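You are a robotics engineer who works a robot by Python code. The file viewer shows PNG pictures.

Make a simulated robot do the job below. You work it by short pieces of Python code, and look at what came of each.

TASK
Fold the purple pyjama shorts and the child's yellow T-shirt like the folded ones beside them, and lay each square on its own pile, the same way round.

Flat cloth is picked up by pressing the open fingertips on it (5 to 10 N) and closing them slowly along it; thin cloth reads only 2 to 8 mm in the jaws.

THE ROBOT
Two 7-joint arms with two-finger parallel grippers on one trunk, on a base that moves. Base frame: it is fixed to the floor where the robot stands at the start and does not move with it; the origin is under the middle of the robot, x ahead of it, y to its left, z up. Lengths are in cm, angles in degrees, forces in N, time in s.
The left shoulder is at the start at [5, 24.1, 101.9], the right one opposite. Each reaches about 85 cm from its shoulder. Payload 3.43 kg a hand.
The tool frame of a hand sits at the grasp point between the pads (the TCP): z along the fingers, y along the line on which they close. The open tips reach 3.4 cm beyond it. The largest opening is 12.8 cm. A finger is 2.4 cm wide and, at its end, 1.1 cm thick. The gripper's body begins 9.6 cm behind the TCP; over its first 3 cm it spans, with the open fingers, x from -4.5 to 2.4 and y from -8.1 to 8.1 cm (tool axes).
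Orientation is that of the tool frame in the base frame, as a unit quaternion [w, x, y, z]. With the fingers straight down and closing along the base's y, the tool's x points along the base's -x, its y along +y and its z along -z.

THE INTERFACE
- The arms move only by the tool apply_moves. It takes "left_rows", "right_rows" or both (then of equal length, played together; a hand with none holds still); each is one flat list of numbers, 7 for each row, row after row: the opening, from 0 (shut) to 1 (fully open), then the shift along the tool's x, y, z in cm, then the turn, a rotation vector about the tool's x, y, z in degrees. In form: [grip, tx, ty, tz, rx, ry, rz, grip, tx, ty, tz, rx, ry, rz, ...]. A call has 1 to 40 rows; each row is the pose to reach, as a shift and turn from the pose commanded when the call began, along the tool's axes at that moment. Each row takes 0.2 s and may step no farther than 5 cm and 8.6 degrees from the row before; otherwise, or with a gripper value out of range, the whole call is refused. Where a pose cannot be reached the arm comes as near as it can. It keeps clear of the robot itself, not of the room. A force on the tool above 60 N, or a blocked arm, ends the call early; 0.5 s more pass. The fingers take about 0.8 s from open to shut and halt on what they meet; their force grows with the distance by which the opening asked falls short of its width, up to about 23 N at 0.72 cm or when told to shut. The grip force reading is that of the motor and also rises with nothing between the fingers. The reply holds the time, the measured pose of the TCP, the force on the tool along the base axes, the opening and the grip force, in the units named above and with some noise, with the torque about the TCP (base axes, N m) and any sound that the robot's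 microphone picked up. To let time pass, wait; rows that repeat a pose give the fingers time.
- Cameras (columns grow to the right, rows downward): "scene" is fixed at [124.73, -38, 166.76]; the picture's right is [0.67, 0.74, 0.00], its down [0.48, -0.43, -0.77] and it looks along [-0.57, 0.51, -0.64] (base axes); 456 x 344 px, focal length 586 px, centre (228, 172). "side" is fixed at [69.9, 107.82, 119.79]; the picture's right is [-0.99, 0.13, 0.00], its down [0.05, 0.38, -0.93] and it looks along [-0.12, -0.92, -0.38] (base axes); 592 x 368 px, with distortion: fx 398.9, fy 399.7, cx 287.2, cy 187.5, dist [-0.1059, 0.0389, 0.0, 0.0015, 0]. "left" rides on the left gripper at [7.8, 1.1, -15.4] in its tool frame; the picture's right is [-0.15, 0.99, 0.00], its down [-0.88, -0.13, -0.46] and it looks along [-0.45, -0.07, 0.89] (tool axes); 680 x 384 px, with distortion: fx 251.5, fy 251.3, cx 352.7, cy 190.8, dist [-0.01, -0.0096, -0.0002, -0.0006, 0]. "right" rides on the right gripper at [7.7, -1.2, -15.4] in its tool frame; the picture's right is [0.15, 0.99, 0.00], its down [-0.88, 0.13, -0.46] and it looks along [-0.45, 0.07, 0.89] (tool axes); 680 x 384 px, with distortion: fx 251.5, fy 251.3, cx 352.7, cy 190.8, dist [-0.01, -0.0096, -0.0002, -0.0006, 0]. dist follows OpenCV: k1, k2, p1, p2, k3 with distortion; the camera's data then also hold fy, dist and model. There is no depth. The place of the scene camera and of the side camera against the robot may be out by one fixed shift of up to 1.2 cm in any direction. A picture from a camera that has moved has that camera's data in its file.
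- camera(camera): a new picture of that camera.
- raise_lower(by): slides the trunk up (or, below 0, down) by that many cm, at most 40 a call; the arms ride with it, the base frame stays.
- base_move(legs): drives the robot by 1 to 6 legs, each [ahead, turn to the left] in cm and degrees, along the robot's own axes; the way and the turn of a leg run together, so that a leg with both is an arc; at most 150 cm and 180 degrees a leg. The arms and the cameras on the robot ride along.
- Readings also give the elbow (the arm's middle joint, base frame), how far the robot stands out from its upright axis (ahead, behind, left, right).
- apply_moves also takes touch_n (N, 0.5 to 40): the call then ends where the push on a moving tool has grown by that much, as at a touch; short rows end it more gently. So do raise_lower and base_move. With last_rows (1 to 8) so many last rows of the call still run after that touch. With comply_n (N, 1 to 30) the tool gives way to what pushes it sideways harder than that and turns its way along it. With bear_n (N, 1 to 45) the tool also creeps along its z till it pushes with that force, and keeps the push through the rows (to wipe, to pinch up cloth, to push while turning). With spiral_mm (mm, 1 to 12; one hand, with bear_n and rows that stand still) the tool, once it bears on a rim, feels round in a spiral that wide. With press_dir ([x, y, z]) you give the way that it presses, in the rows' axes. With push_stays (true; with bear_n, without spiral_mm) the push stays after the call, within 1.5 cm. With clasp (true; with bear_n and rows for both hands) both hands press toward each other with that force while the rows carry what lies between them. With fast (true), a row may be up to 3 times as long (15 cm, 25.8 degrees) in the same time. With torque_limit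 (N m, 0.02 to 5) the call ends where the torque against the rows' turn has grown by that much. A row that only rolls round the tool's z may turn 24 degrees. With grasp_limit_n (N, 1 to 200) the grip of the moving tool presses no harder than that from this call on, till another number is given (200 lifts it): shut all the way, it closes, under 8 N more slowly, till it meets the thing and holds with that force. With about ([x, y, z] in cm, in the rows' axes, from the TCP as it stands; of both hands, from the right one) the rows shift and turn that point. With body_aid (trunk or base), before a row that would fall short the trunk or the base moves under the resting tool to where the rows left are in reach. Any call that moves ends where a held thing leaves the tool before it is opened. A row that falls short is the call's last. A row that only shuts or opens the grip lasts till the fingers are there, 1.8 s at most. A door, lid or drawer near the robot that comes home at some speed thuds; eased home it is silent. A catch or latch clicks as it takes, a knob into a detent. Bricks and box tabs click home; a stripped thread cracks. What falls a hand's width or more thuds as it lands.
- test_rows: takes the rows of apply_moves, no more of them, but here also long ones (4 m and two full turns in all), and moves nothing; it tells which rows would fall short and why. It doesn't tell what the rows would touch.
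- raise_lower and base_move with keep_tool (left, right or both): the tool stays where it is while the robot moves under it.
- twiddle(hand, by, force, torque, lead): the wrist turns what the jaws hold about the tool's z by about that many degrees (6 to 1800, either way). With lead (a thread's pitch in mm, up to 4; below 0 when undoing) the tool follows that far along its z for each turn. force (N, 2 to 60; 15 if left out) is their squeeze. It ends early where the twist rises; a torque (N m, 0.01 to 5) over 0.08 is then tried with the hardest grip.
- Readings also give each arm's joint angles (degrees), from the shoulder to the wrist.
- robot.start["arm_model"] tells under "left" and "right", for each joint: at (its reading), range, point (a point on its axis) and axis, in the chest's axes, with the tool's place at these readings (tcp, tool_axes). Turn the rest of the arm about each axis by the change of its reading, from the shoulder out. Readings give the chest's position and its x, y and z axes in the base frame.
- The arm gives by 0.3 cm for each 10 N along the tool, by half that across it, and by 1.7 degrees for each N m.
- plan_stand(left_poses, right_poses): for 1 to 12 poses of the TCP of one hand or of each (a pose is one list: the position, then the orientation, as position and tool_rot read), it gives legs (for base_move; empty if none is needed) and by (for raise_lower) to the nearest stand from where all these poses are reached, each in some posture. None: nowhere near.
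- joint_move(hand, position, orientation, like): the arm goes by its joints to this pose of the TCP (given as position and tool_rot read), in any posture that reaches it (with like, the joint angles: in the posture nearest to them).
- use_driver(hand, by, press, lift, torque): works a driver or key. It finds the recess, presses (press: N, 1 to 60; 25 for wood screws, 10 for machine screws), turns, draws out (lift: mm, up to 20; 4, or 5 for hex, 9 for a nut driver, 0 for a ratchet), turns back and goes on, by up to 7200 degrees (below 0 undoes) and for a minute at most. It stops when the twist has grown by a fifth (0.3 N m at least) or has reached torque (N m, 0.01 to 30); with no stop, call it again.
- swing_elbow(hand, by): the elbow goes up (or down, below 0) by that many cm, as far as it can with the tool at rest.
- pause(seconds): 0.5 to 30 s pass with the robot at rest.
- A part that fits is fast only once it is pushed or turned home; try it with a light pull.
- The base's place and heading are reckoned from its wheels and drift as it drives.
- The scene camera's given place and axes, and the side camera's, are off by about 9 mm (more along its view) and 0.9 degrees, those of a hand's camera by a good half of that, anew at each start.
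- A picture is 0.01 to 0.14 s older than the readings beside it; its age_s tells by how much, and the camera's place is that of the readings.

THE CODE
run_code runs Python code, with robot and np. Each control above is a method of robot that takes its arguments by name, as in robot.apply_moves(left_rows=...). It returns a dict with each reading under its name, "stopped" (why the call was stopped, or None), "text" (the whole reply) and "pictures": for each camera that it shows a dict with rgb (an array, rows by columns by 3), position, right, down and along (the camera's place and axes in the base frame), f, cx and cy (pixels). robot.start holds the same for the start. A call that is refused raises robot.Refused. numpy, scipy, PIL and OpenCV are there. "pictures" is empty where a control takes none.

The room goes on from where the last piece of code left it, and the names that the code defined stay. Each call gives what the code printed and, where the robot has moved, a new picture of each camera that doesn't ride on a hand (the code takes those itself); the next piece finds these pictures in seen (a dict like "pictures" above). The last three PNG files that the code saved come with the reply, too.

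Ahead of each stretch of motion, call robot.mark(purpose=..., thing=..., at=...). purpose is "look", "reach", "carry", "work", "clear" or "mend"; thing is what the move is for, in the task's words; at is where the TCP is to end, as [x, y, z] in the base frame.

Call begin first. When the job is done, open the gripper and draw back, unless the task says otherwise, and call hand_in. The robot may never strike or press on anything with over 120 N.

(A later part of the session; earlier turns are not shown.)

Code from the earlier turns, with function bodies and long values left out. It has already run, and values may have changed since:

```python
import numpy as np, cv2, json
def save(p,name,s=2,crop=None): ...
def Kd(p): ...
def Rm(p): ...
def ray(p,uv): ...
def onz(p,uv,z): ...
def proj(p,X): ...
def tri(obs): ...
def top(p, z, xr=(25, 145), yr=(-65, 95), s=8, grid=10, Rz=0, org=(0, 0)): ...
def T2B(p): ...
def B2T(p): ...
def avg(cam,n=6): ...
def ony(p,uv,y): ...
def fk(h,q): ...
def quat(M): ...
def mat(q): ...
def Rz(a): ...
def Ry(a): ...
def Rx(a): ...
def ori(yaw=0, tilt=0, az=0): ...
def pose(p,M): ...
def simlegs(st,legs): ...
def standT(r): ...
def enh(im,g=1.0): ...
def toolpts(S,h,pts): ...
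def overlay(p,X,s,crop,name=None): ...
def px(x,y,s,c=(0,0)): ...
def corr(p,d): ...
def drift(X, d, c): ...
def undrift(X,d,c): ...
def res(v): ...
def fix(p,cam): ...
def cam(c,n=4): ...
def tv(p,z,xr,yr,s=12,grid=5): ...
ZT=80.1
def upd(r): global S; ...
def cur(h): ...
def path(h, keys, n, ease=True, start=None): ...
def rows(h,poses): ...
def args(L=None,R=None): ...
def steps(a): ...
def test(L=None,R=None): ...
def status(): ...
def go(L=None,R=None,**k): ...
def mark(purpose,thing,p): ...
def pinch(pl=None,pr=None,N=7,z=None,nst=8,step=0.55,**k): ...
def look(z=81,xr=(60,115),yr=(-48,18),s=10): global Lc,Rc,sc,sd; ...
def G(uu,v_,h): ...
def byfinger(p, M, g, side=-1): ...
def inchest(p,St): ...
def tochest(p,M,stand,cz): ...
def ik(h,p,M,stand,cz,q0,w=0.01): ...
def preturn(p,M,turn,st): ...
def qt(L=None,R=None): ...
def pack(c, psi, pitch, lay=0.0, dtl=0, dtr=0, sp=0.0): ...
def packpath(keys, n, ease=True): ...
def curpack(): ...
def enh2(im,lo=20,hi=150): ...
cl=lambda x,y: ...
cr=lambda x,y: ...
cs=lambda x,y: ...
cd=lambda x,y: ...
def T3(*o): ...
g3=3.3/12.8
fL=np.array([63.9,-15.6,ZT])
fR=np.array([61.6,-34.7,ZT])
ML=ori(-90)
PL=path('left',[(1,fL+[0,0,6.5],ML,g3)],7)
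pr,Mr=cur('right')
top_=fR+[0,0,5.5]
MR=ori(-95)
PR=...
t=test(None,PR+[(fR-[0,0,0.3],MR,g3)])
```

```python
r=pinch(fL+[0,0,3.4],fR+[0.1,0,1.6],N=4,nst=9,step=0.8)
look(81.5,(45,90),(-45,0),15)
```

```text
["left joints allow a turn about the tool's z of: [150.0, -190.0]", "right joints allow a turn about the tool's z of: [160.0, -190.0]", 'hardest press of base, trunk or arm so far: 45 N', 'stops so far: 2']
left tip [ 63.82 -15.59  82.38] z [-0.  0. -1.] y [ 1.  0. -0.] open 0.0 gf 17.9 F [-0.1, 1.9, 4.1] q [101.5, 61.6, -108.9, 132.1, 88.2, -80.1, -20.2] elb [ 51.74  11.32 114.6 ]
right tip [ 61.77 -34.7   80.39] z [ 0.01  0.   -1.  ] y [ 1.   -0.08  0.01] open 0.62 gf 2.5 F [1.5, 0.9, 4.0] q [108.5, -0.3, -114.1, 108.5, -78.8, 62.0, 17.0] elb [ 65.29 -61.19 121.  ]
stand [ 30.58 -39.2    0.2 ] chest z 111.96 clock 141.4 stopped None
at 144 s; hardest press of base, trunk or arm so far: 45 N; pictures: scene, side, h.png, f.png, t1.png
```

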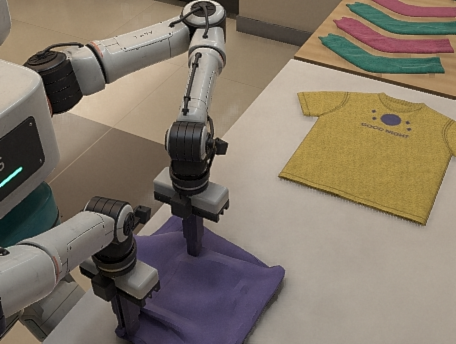

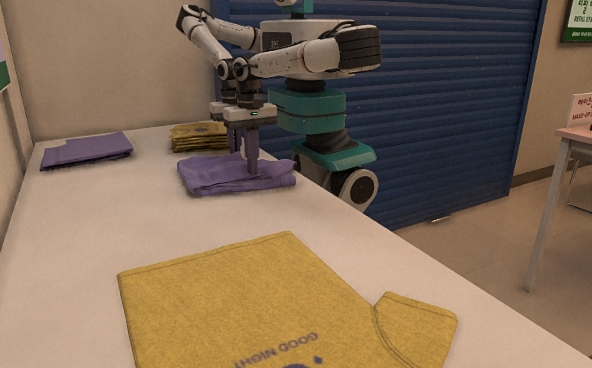

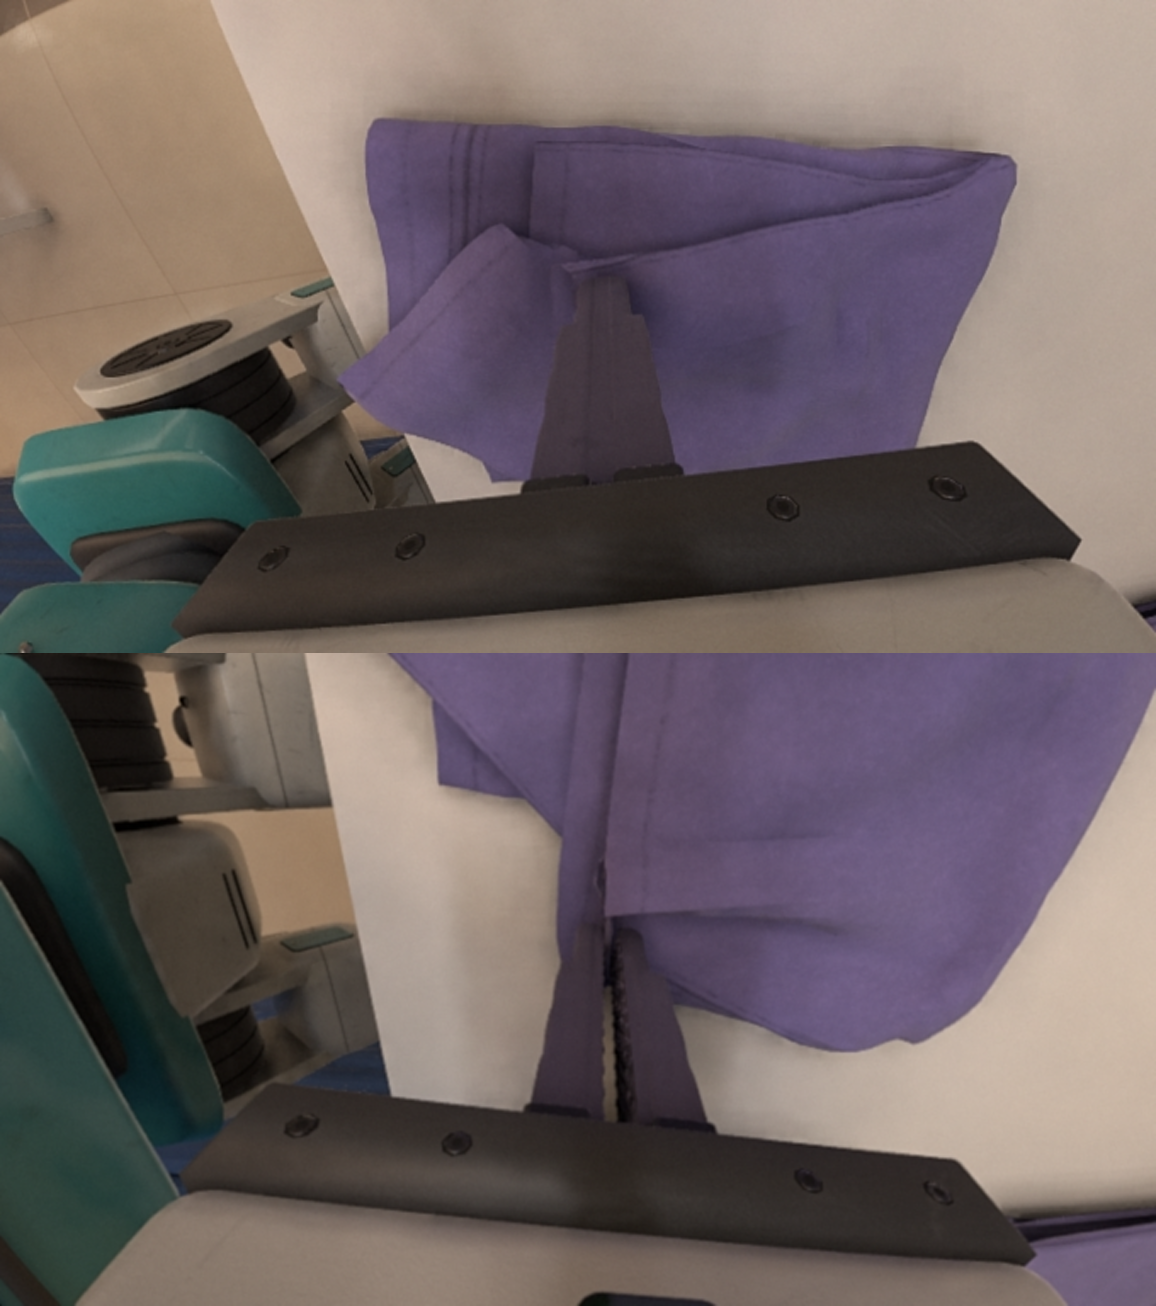

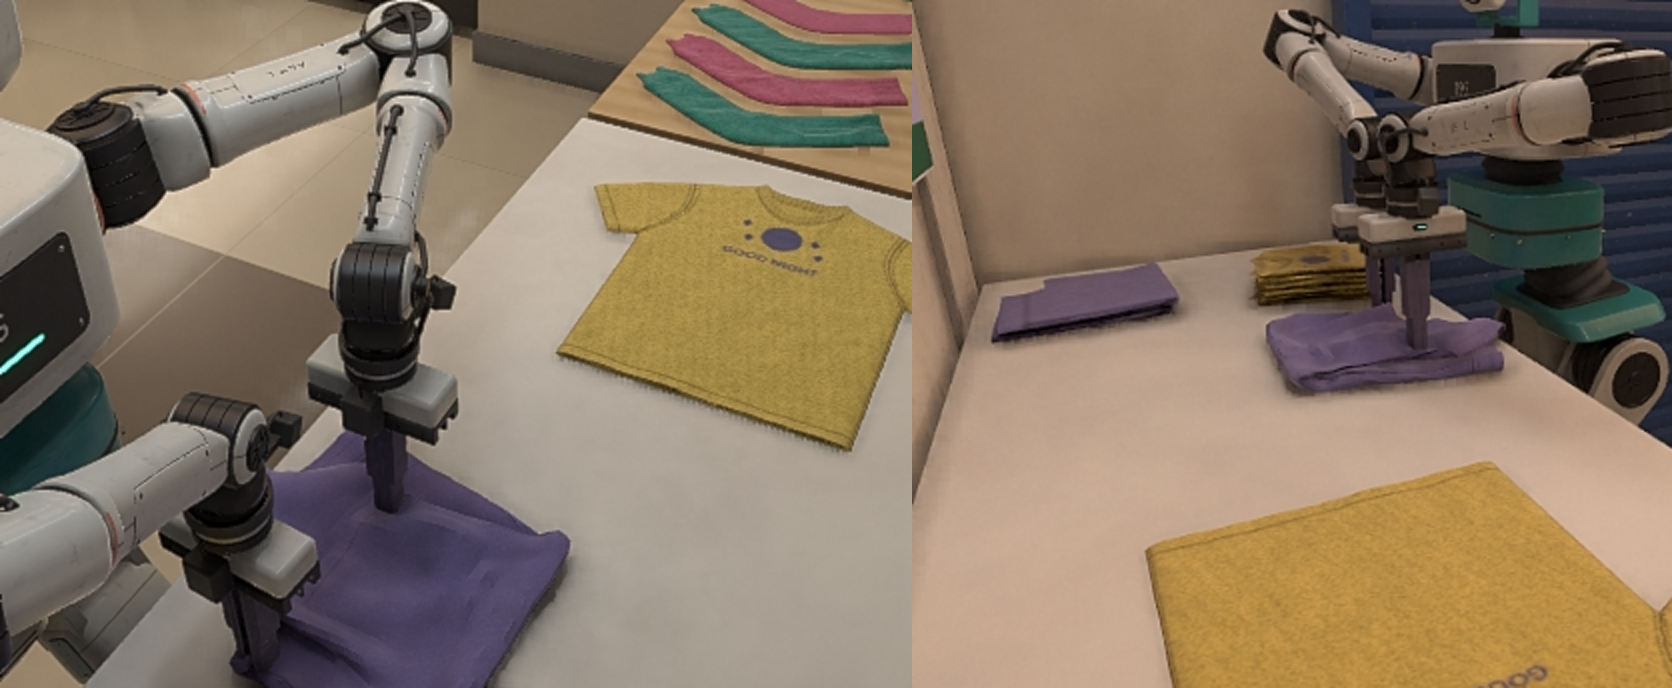

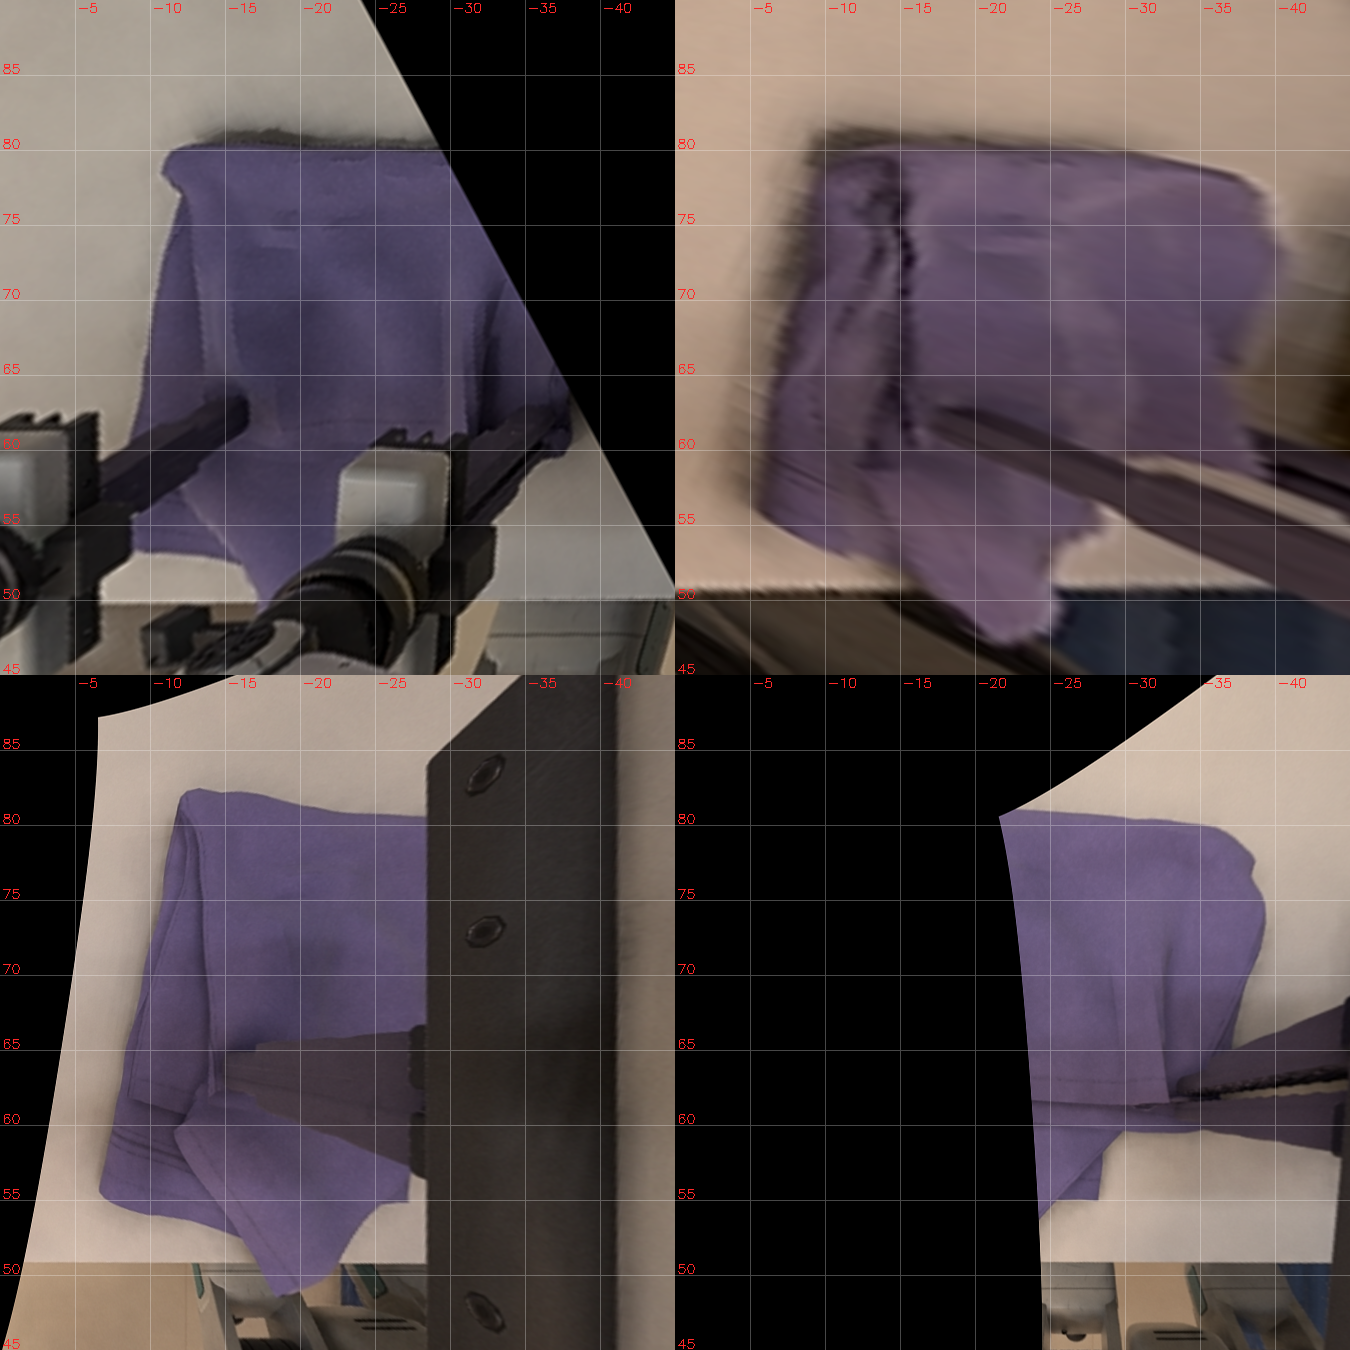

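```python
pl,Ml=cur('left');g6=5.8/12.8
fL=np.array([65.5,-16.0,ZT])
PL=path('left',[(0.4,pl+[0.3,0,2.8],None,0.15),(1,fL+[0,0,5.6],ML,g6)],5)
go(PL,None)
r=pinch(fL+[0,0,3.2],None,N=6,nst=7,step=0.9)
look(81.5,(45,90),(-45,0),15)
```

```text
["left joints allow a turn about the tool's z of: [150.0, -190.0]", 'hardest press of base, trunk or arm so far: 45 N', 'stops so far: 2']
left tip [ 65.56 -16.04  85.66] z [ 0.  0. -1.] y [1. 0. 0.] open 5.8 gf 0.1 F [-1.1, 0.5, 0.8] q [104.4, 59.6, -105.0, 128.7, 94.1, -83.7, -22.1] elb [ 52.49  10.73 115.8 ]
right tip [ 61.77 -34.7   80.39] z [ 0.01  0.   -1.  ] y [ 1.   -0.08  0.01] open 0.62 gf 3.1 F [1.7, 0.9, 3.9] q [108.5, -0.3, -114.1, 108.5, -78.8, 62.0, 17.0] elb [ 65.29 -61.19 121.  ]
stand [ 30.58 -39.2    0.2 ] chest z 111.96 clock 147.4 stopped None
["left joints allow a turn about the tool's z of: [150.0, -190.0]", 'hardest press of base, trunk or arm so far: 45 N', 'stops so far: 2']
left tip [ 65.47 -16.01  82.09] z [-0. -0. -1.] y [ 1.  0. -0.] open 1.02 gf 23.0 F [0.2, -1.2, 4.7] q [99.6, 59.5, -107.3, 128.4, 88.4, -80.0, -21.5] elb [ 52.81  10.73 114.3 ]
right tip [ 61.77 -34.71  80.39] z [ 0.01  0.   -1.  ] y [ 1.   -0.08  0.01] open 0.62 gf 3.4 F [1.6, 1.1, 3.9] q [108.5, -0.3, -114.1, 108.5, -78.8, 62.0, 17.0] elb [ 65.29 -61.19 121.  ]
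stand [ 30.58 -39.2    0.2 ] chest z 111.96 clock 153.6 stopped None
at 156 s; hardest press of base, trunk or arm so far: 45 N; pictures: scene, side, h.png, f.png, t1.png
```

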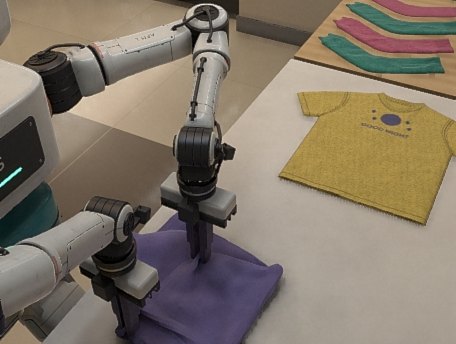

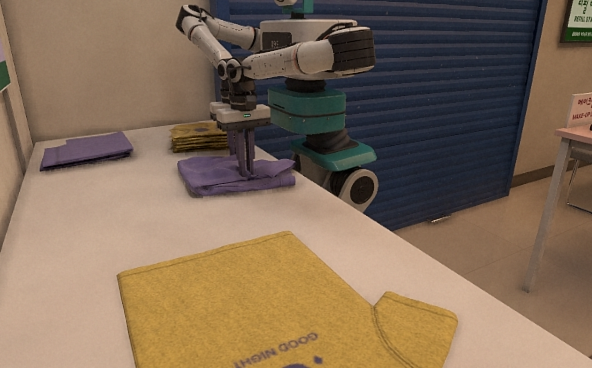

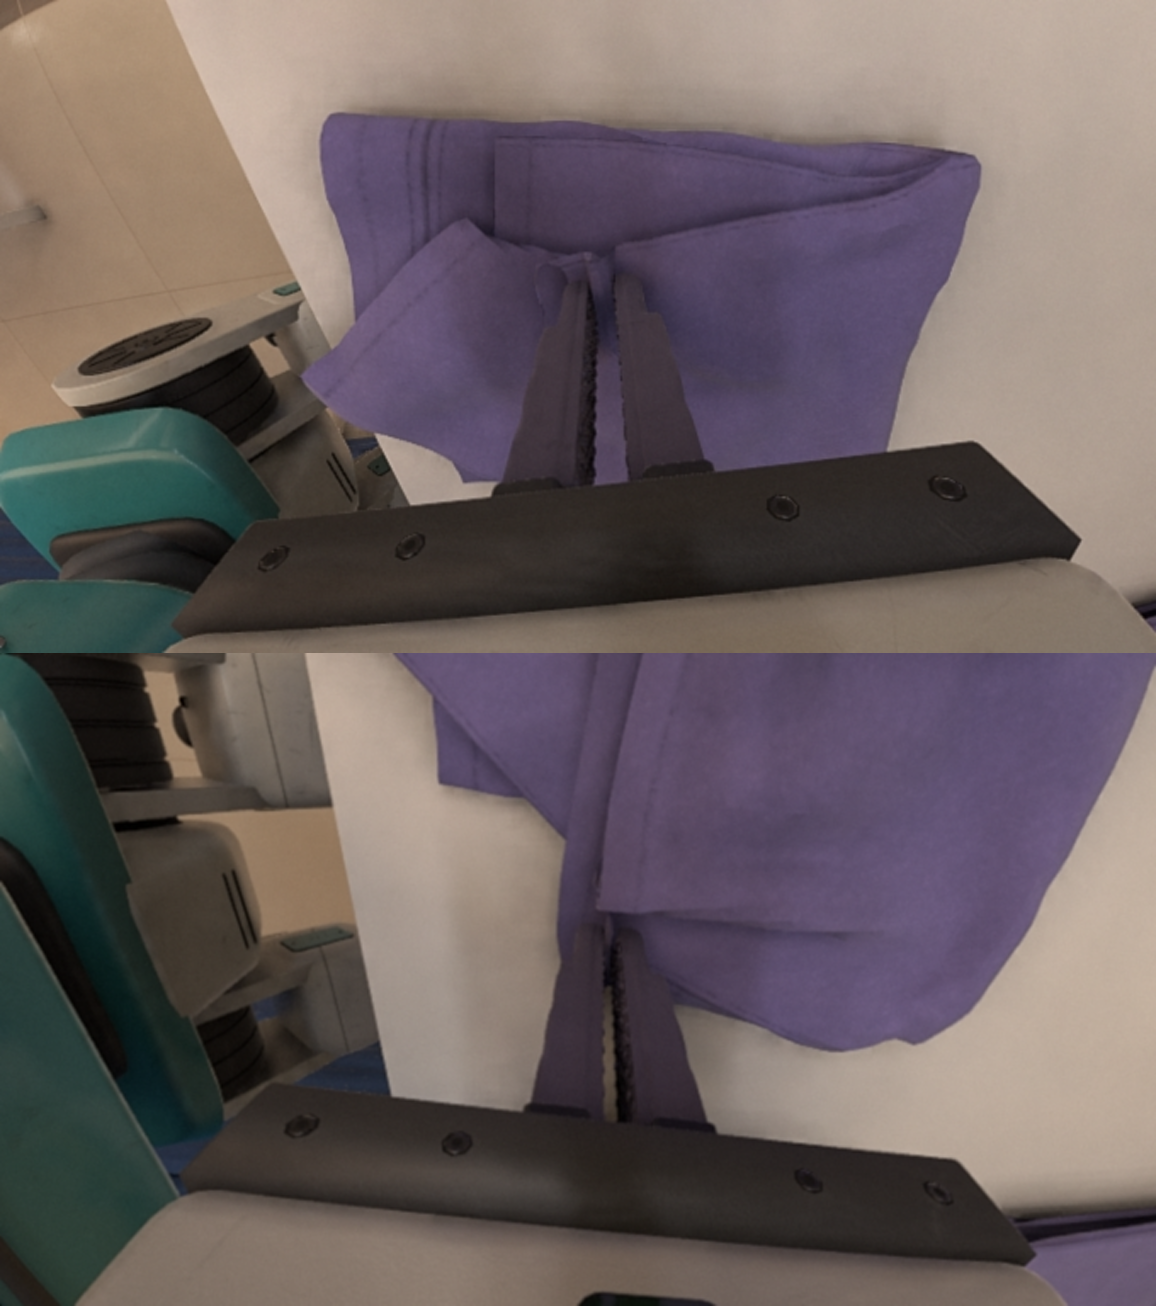

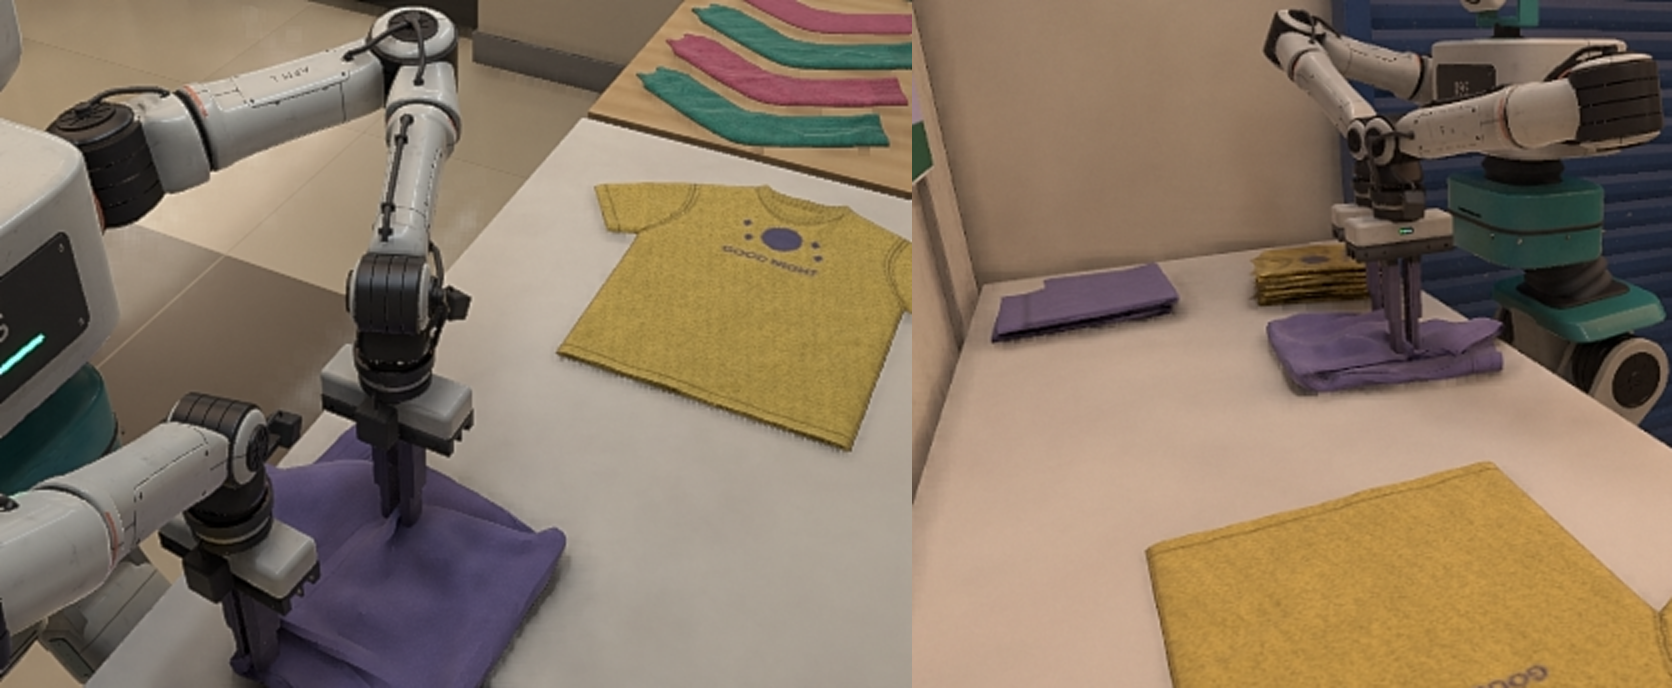

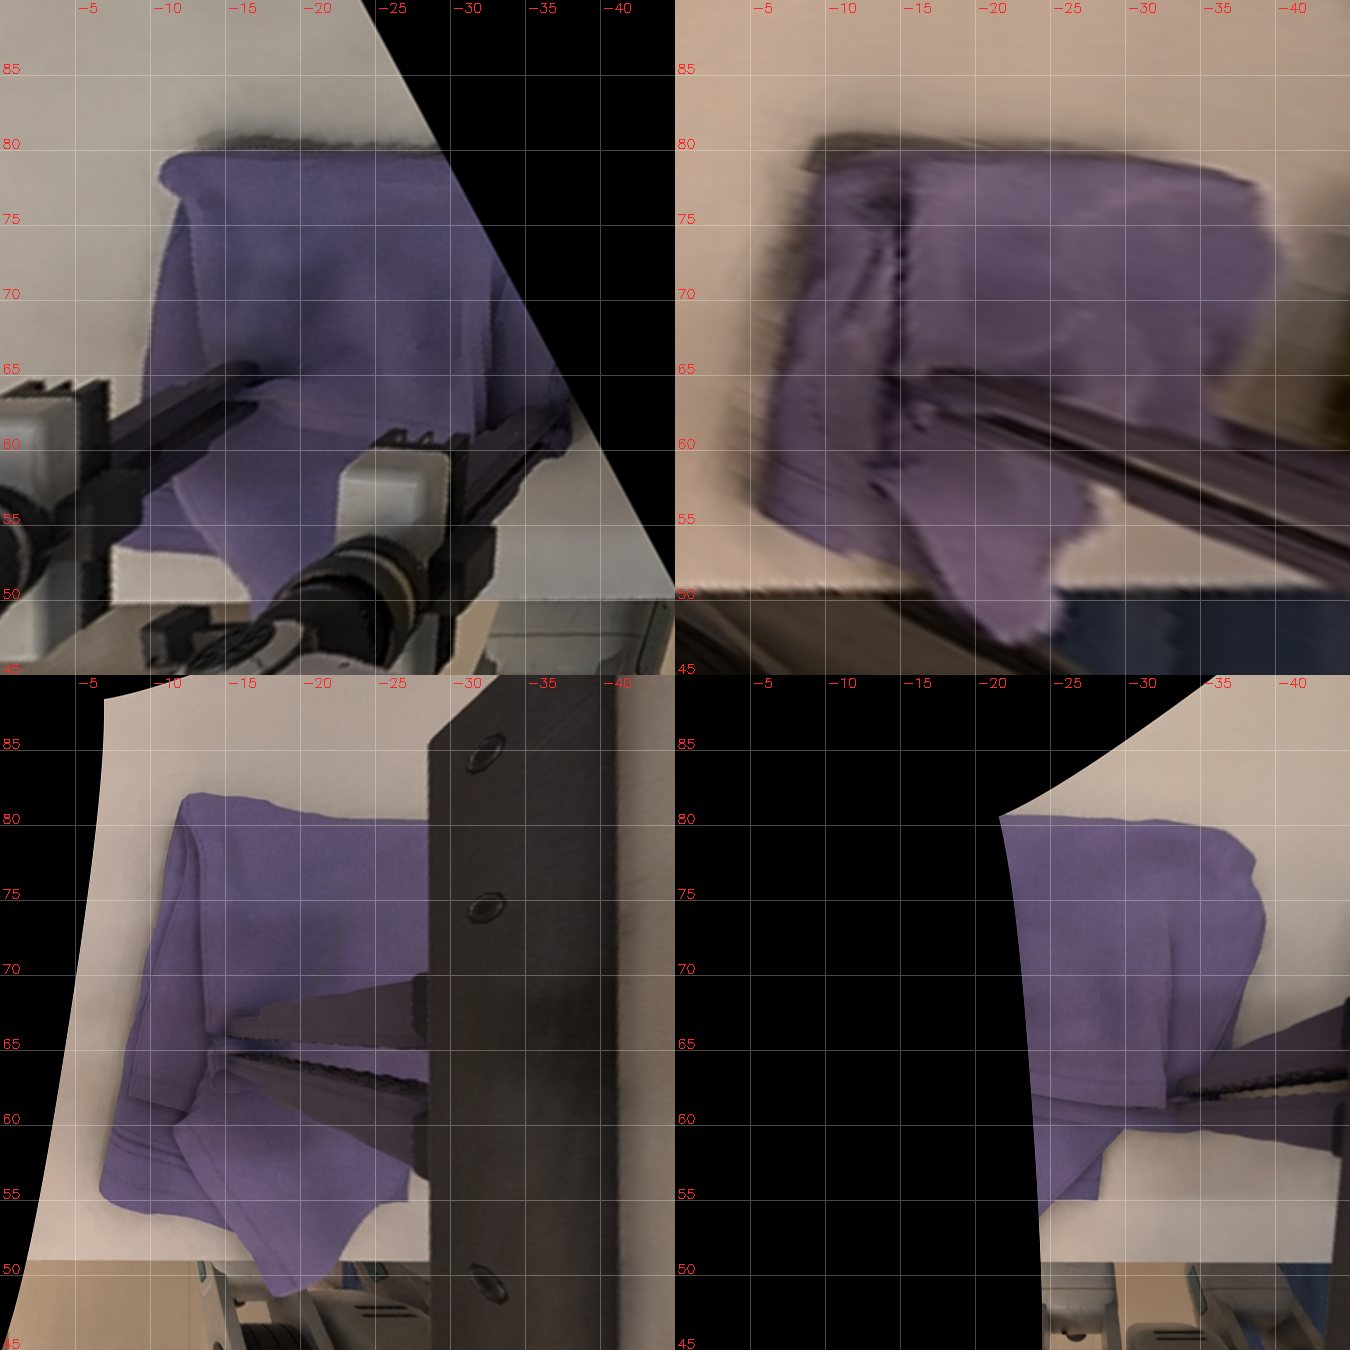

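```python
PL=path('left',[(0.5,[68.5,-15.3,89],None,0),(1,[77,-14.6,94],None,0)],12)
PR=path('right',[(0.5,[66,-36.3,89.5],None,0),(1,[77,-38,96],ori(-92),0)],12)
if 'every row' in test(PL,PR):
    go(PL,PR);look(81.5,(45,90),(-45,0),15)
```

```text
left_rows max step 1.87 0.0
right_rows max step 2.43 0.6
every row is in reach
["left joints allow a turn about the tool's z of: [130.0, -210.0]", "right joints allow a turn about the tool's z of: [220.0, -150.0]", 'hardest press of base, trunk or arm so far: 45 N', 'stops so far: 2']
left tip [ 77.   -14.62  93.81] z [-0.  0. -1.] y [ 1.  0. -0.] open 0.99 gf 23.1 F [-0.5, -1.8, 0.2] q [108.3, 49.0, -98.5, 99.7, 102.8, -93.5, -39.7] elb [ 56.4    7.11 118.5 ]
right tip [ 77.06 -38.02  95.77] z [-0.01  0.   -1.  ] y [ 1.   -0.04 -0.01] open 0.19 gf 23.0 F [-1.4, 0.0, -2.1] q [114.3, 6.8, -103.7, 78.2, -63.7, 85.5, -20.4] elb [ 64.13 -65.03 124.3 ]
stand [ 30.58 -39.2    0.2 ] chest z 111.95 clock 160.7 stopped None
at 161 s; hardest press of base, trunk or arm so far: 45 N; pictures: scene, side, h.png, f.png, t1.png
```

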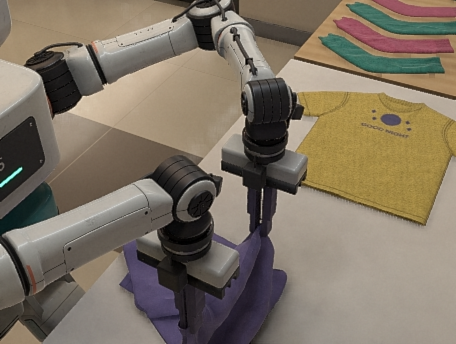

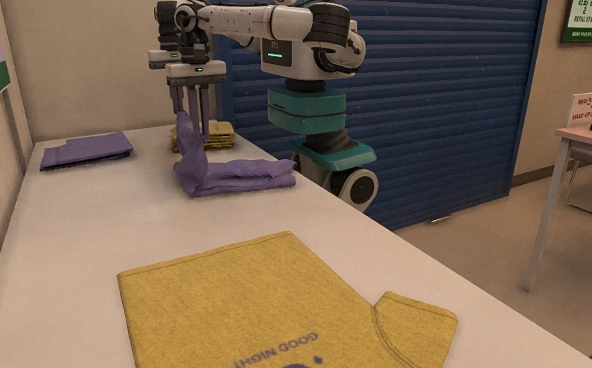

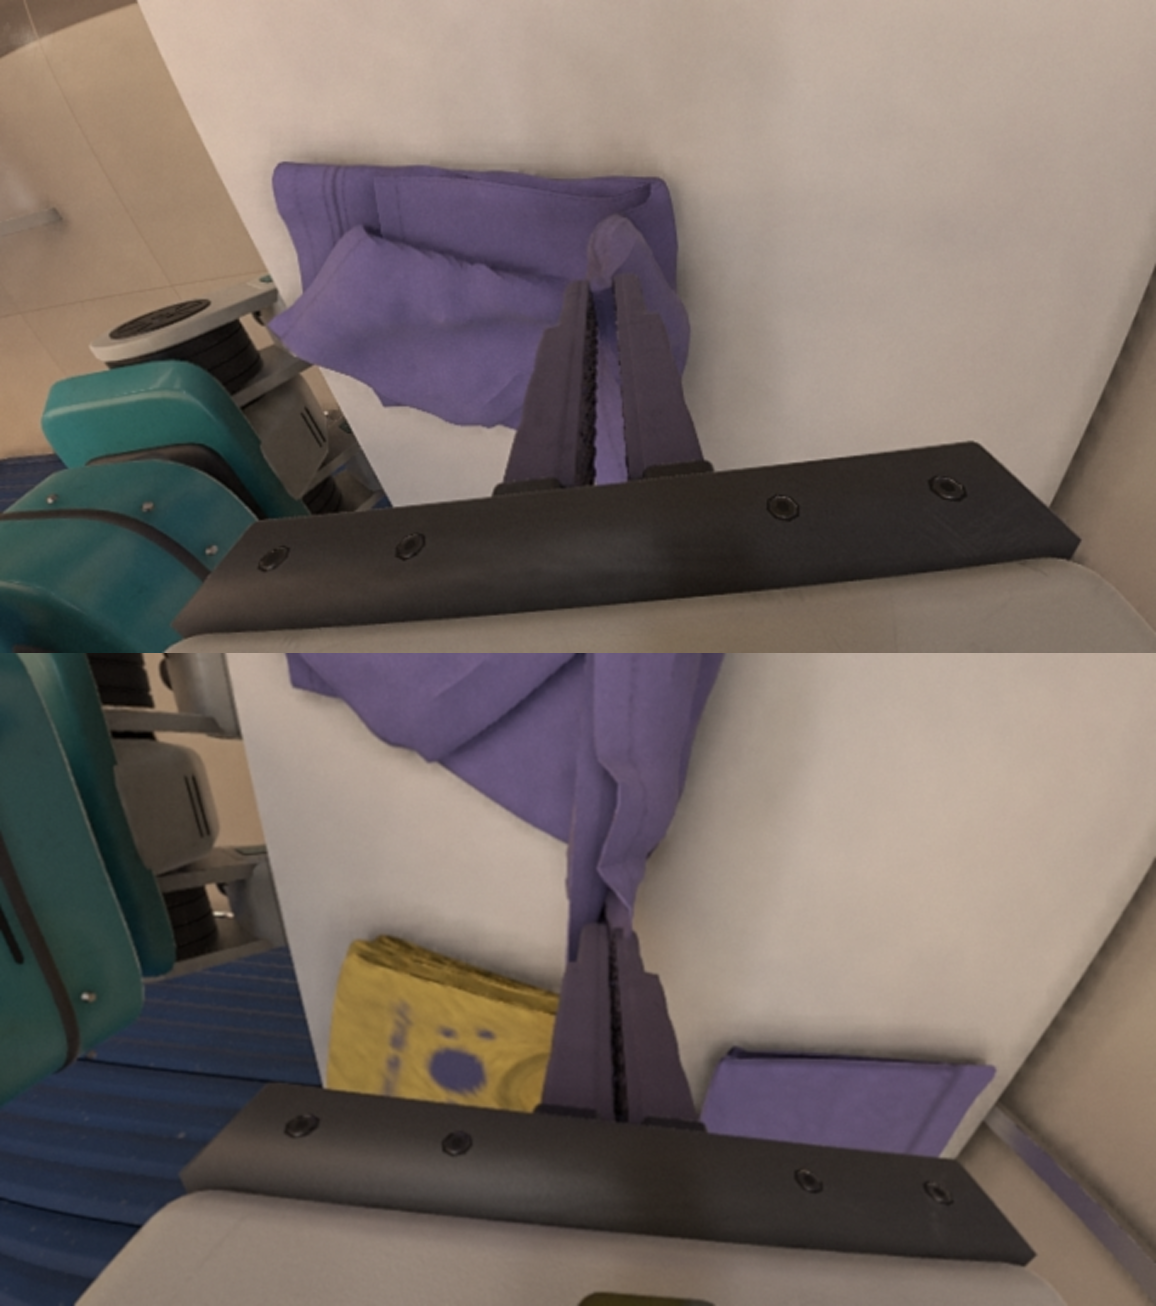

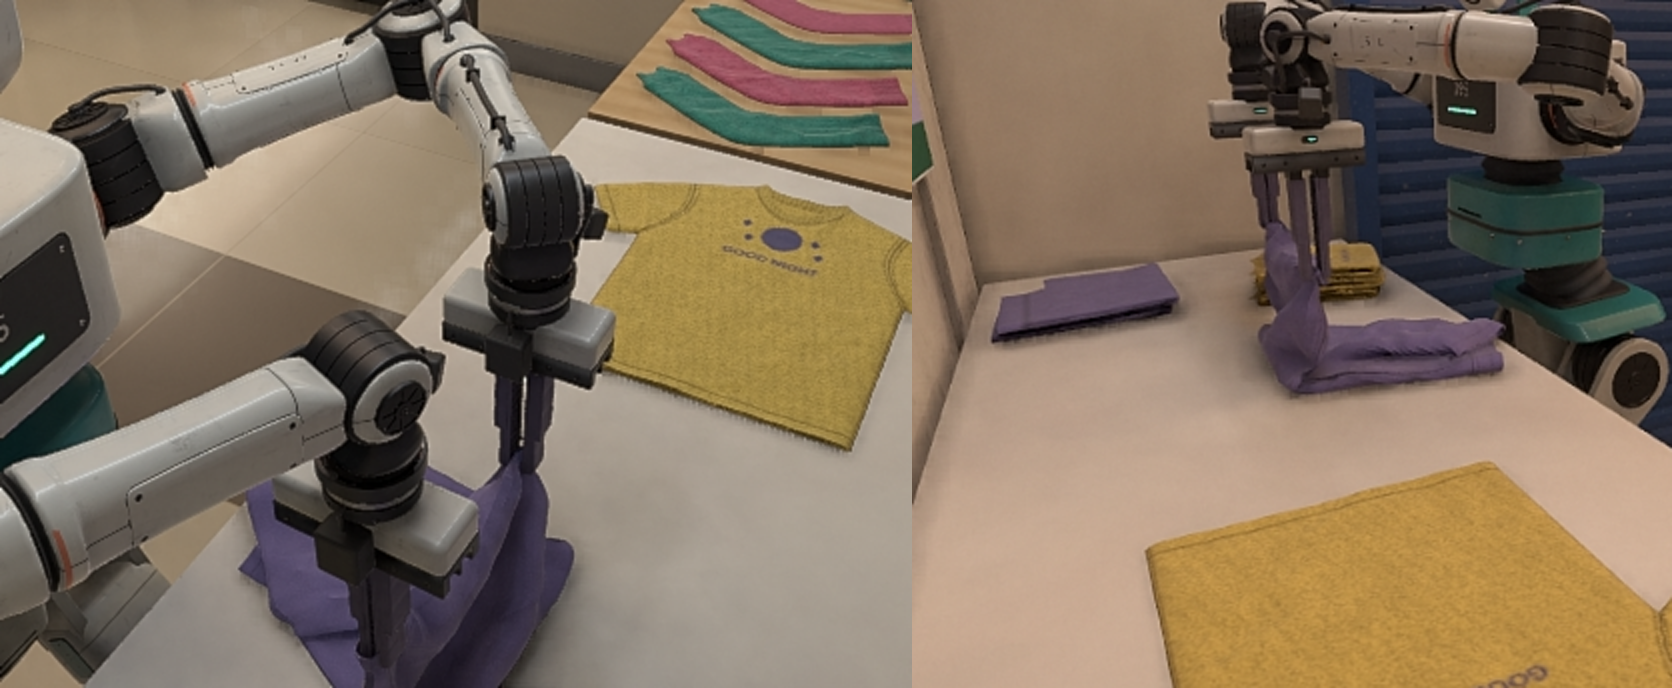

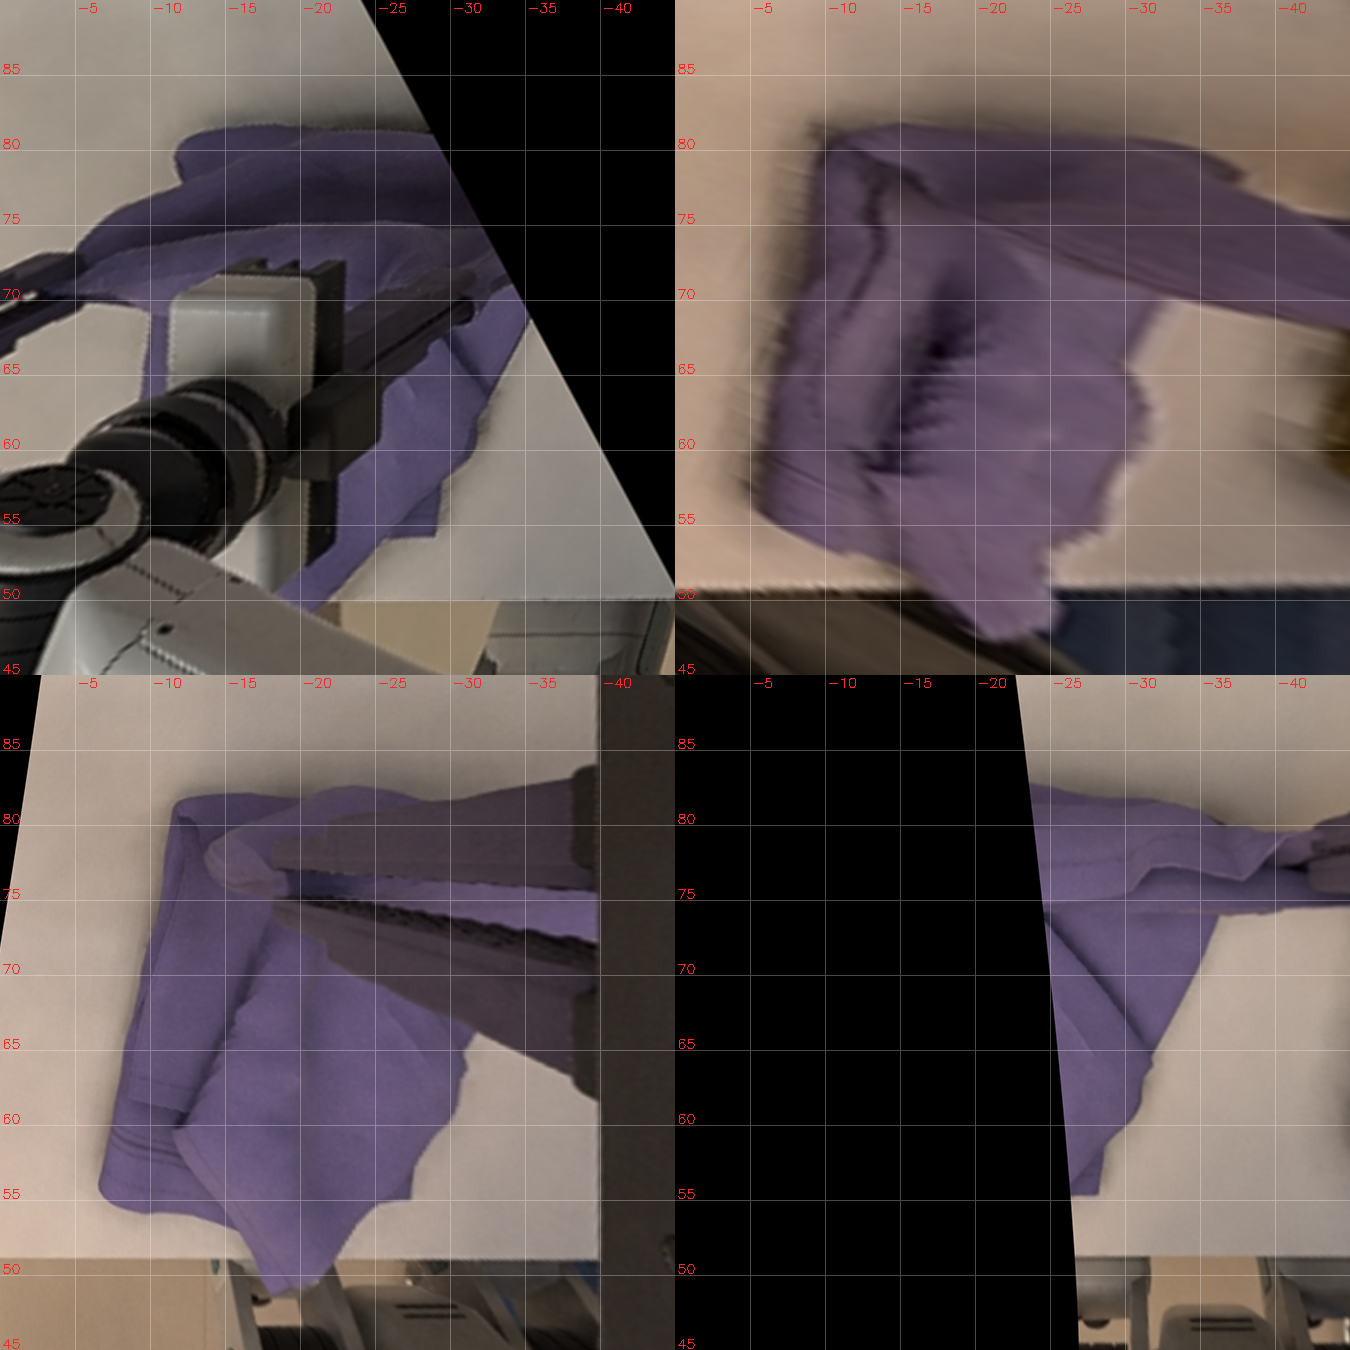

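```python
status()
look(81,(40,125),(-95,25),7)
```

```text
left tip [ 77.   -14.62  93.81] z [-0.  0. -1.] y [ 1.  0. -0.] open 0.99 gf 23.1 F [-0.5, -1.8, 0.2] q [108.3, 49.0, -98.5, 99.7, 102.8, -93.5, -39.7] elb [ 56.4    7.11 118.5 ]
right tip [ 77.06 -38.02  95.77] z [-0.01  0.   -1.  ] y [ 1.   -0.04 -0.01] open 0.19 gf 23.0 F [-1.4, 0.0, -2.1] q [114.3, 6.8, -103.7, 78.2, -63.7, 85.5, -20.4] elb [ 64.13 -65.03 124.3 ]
stand [ 30.58 -39.2    0.2 ] chest z 111.95 clock 160.7 stopped None
at 161 s; hardest press of base, trunk or arm so far: 45 N; pictures: h.png, f.png, t1.png
```

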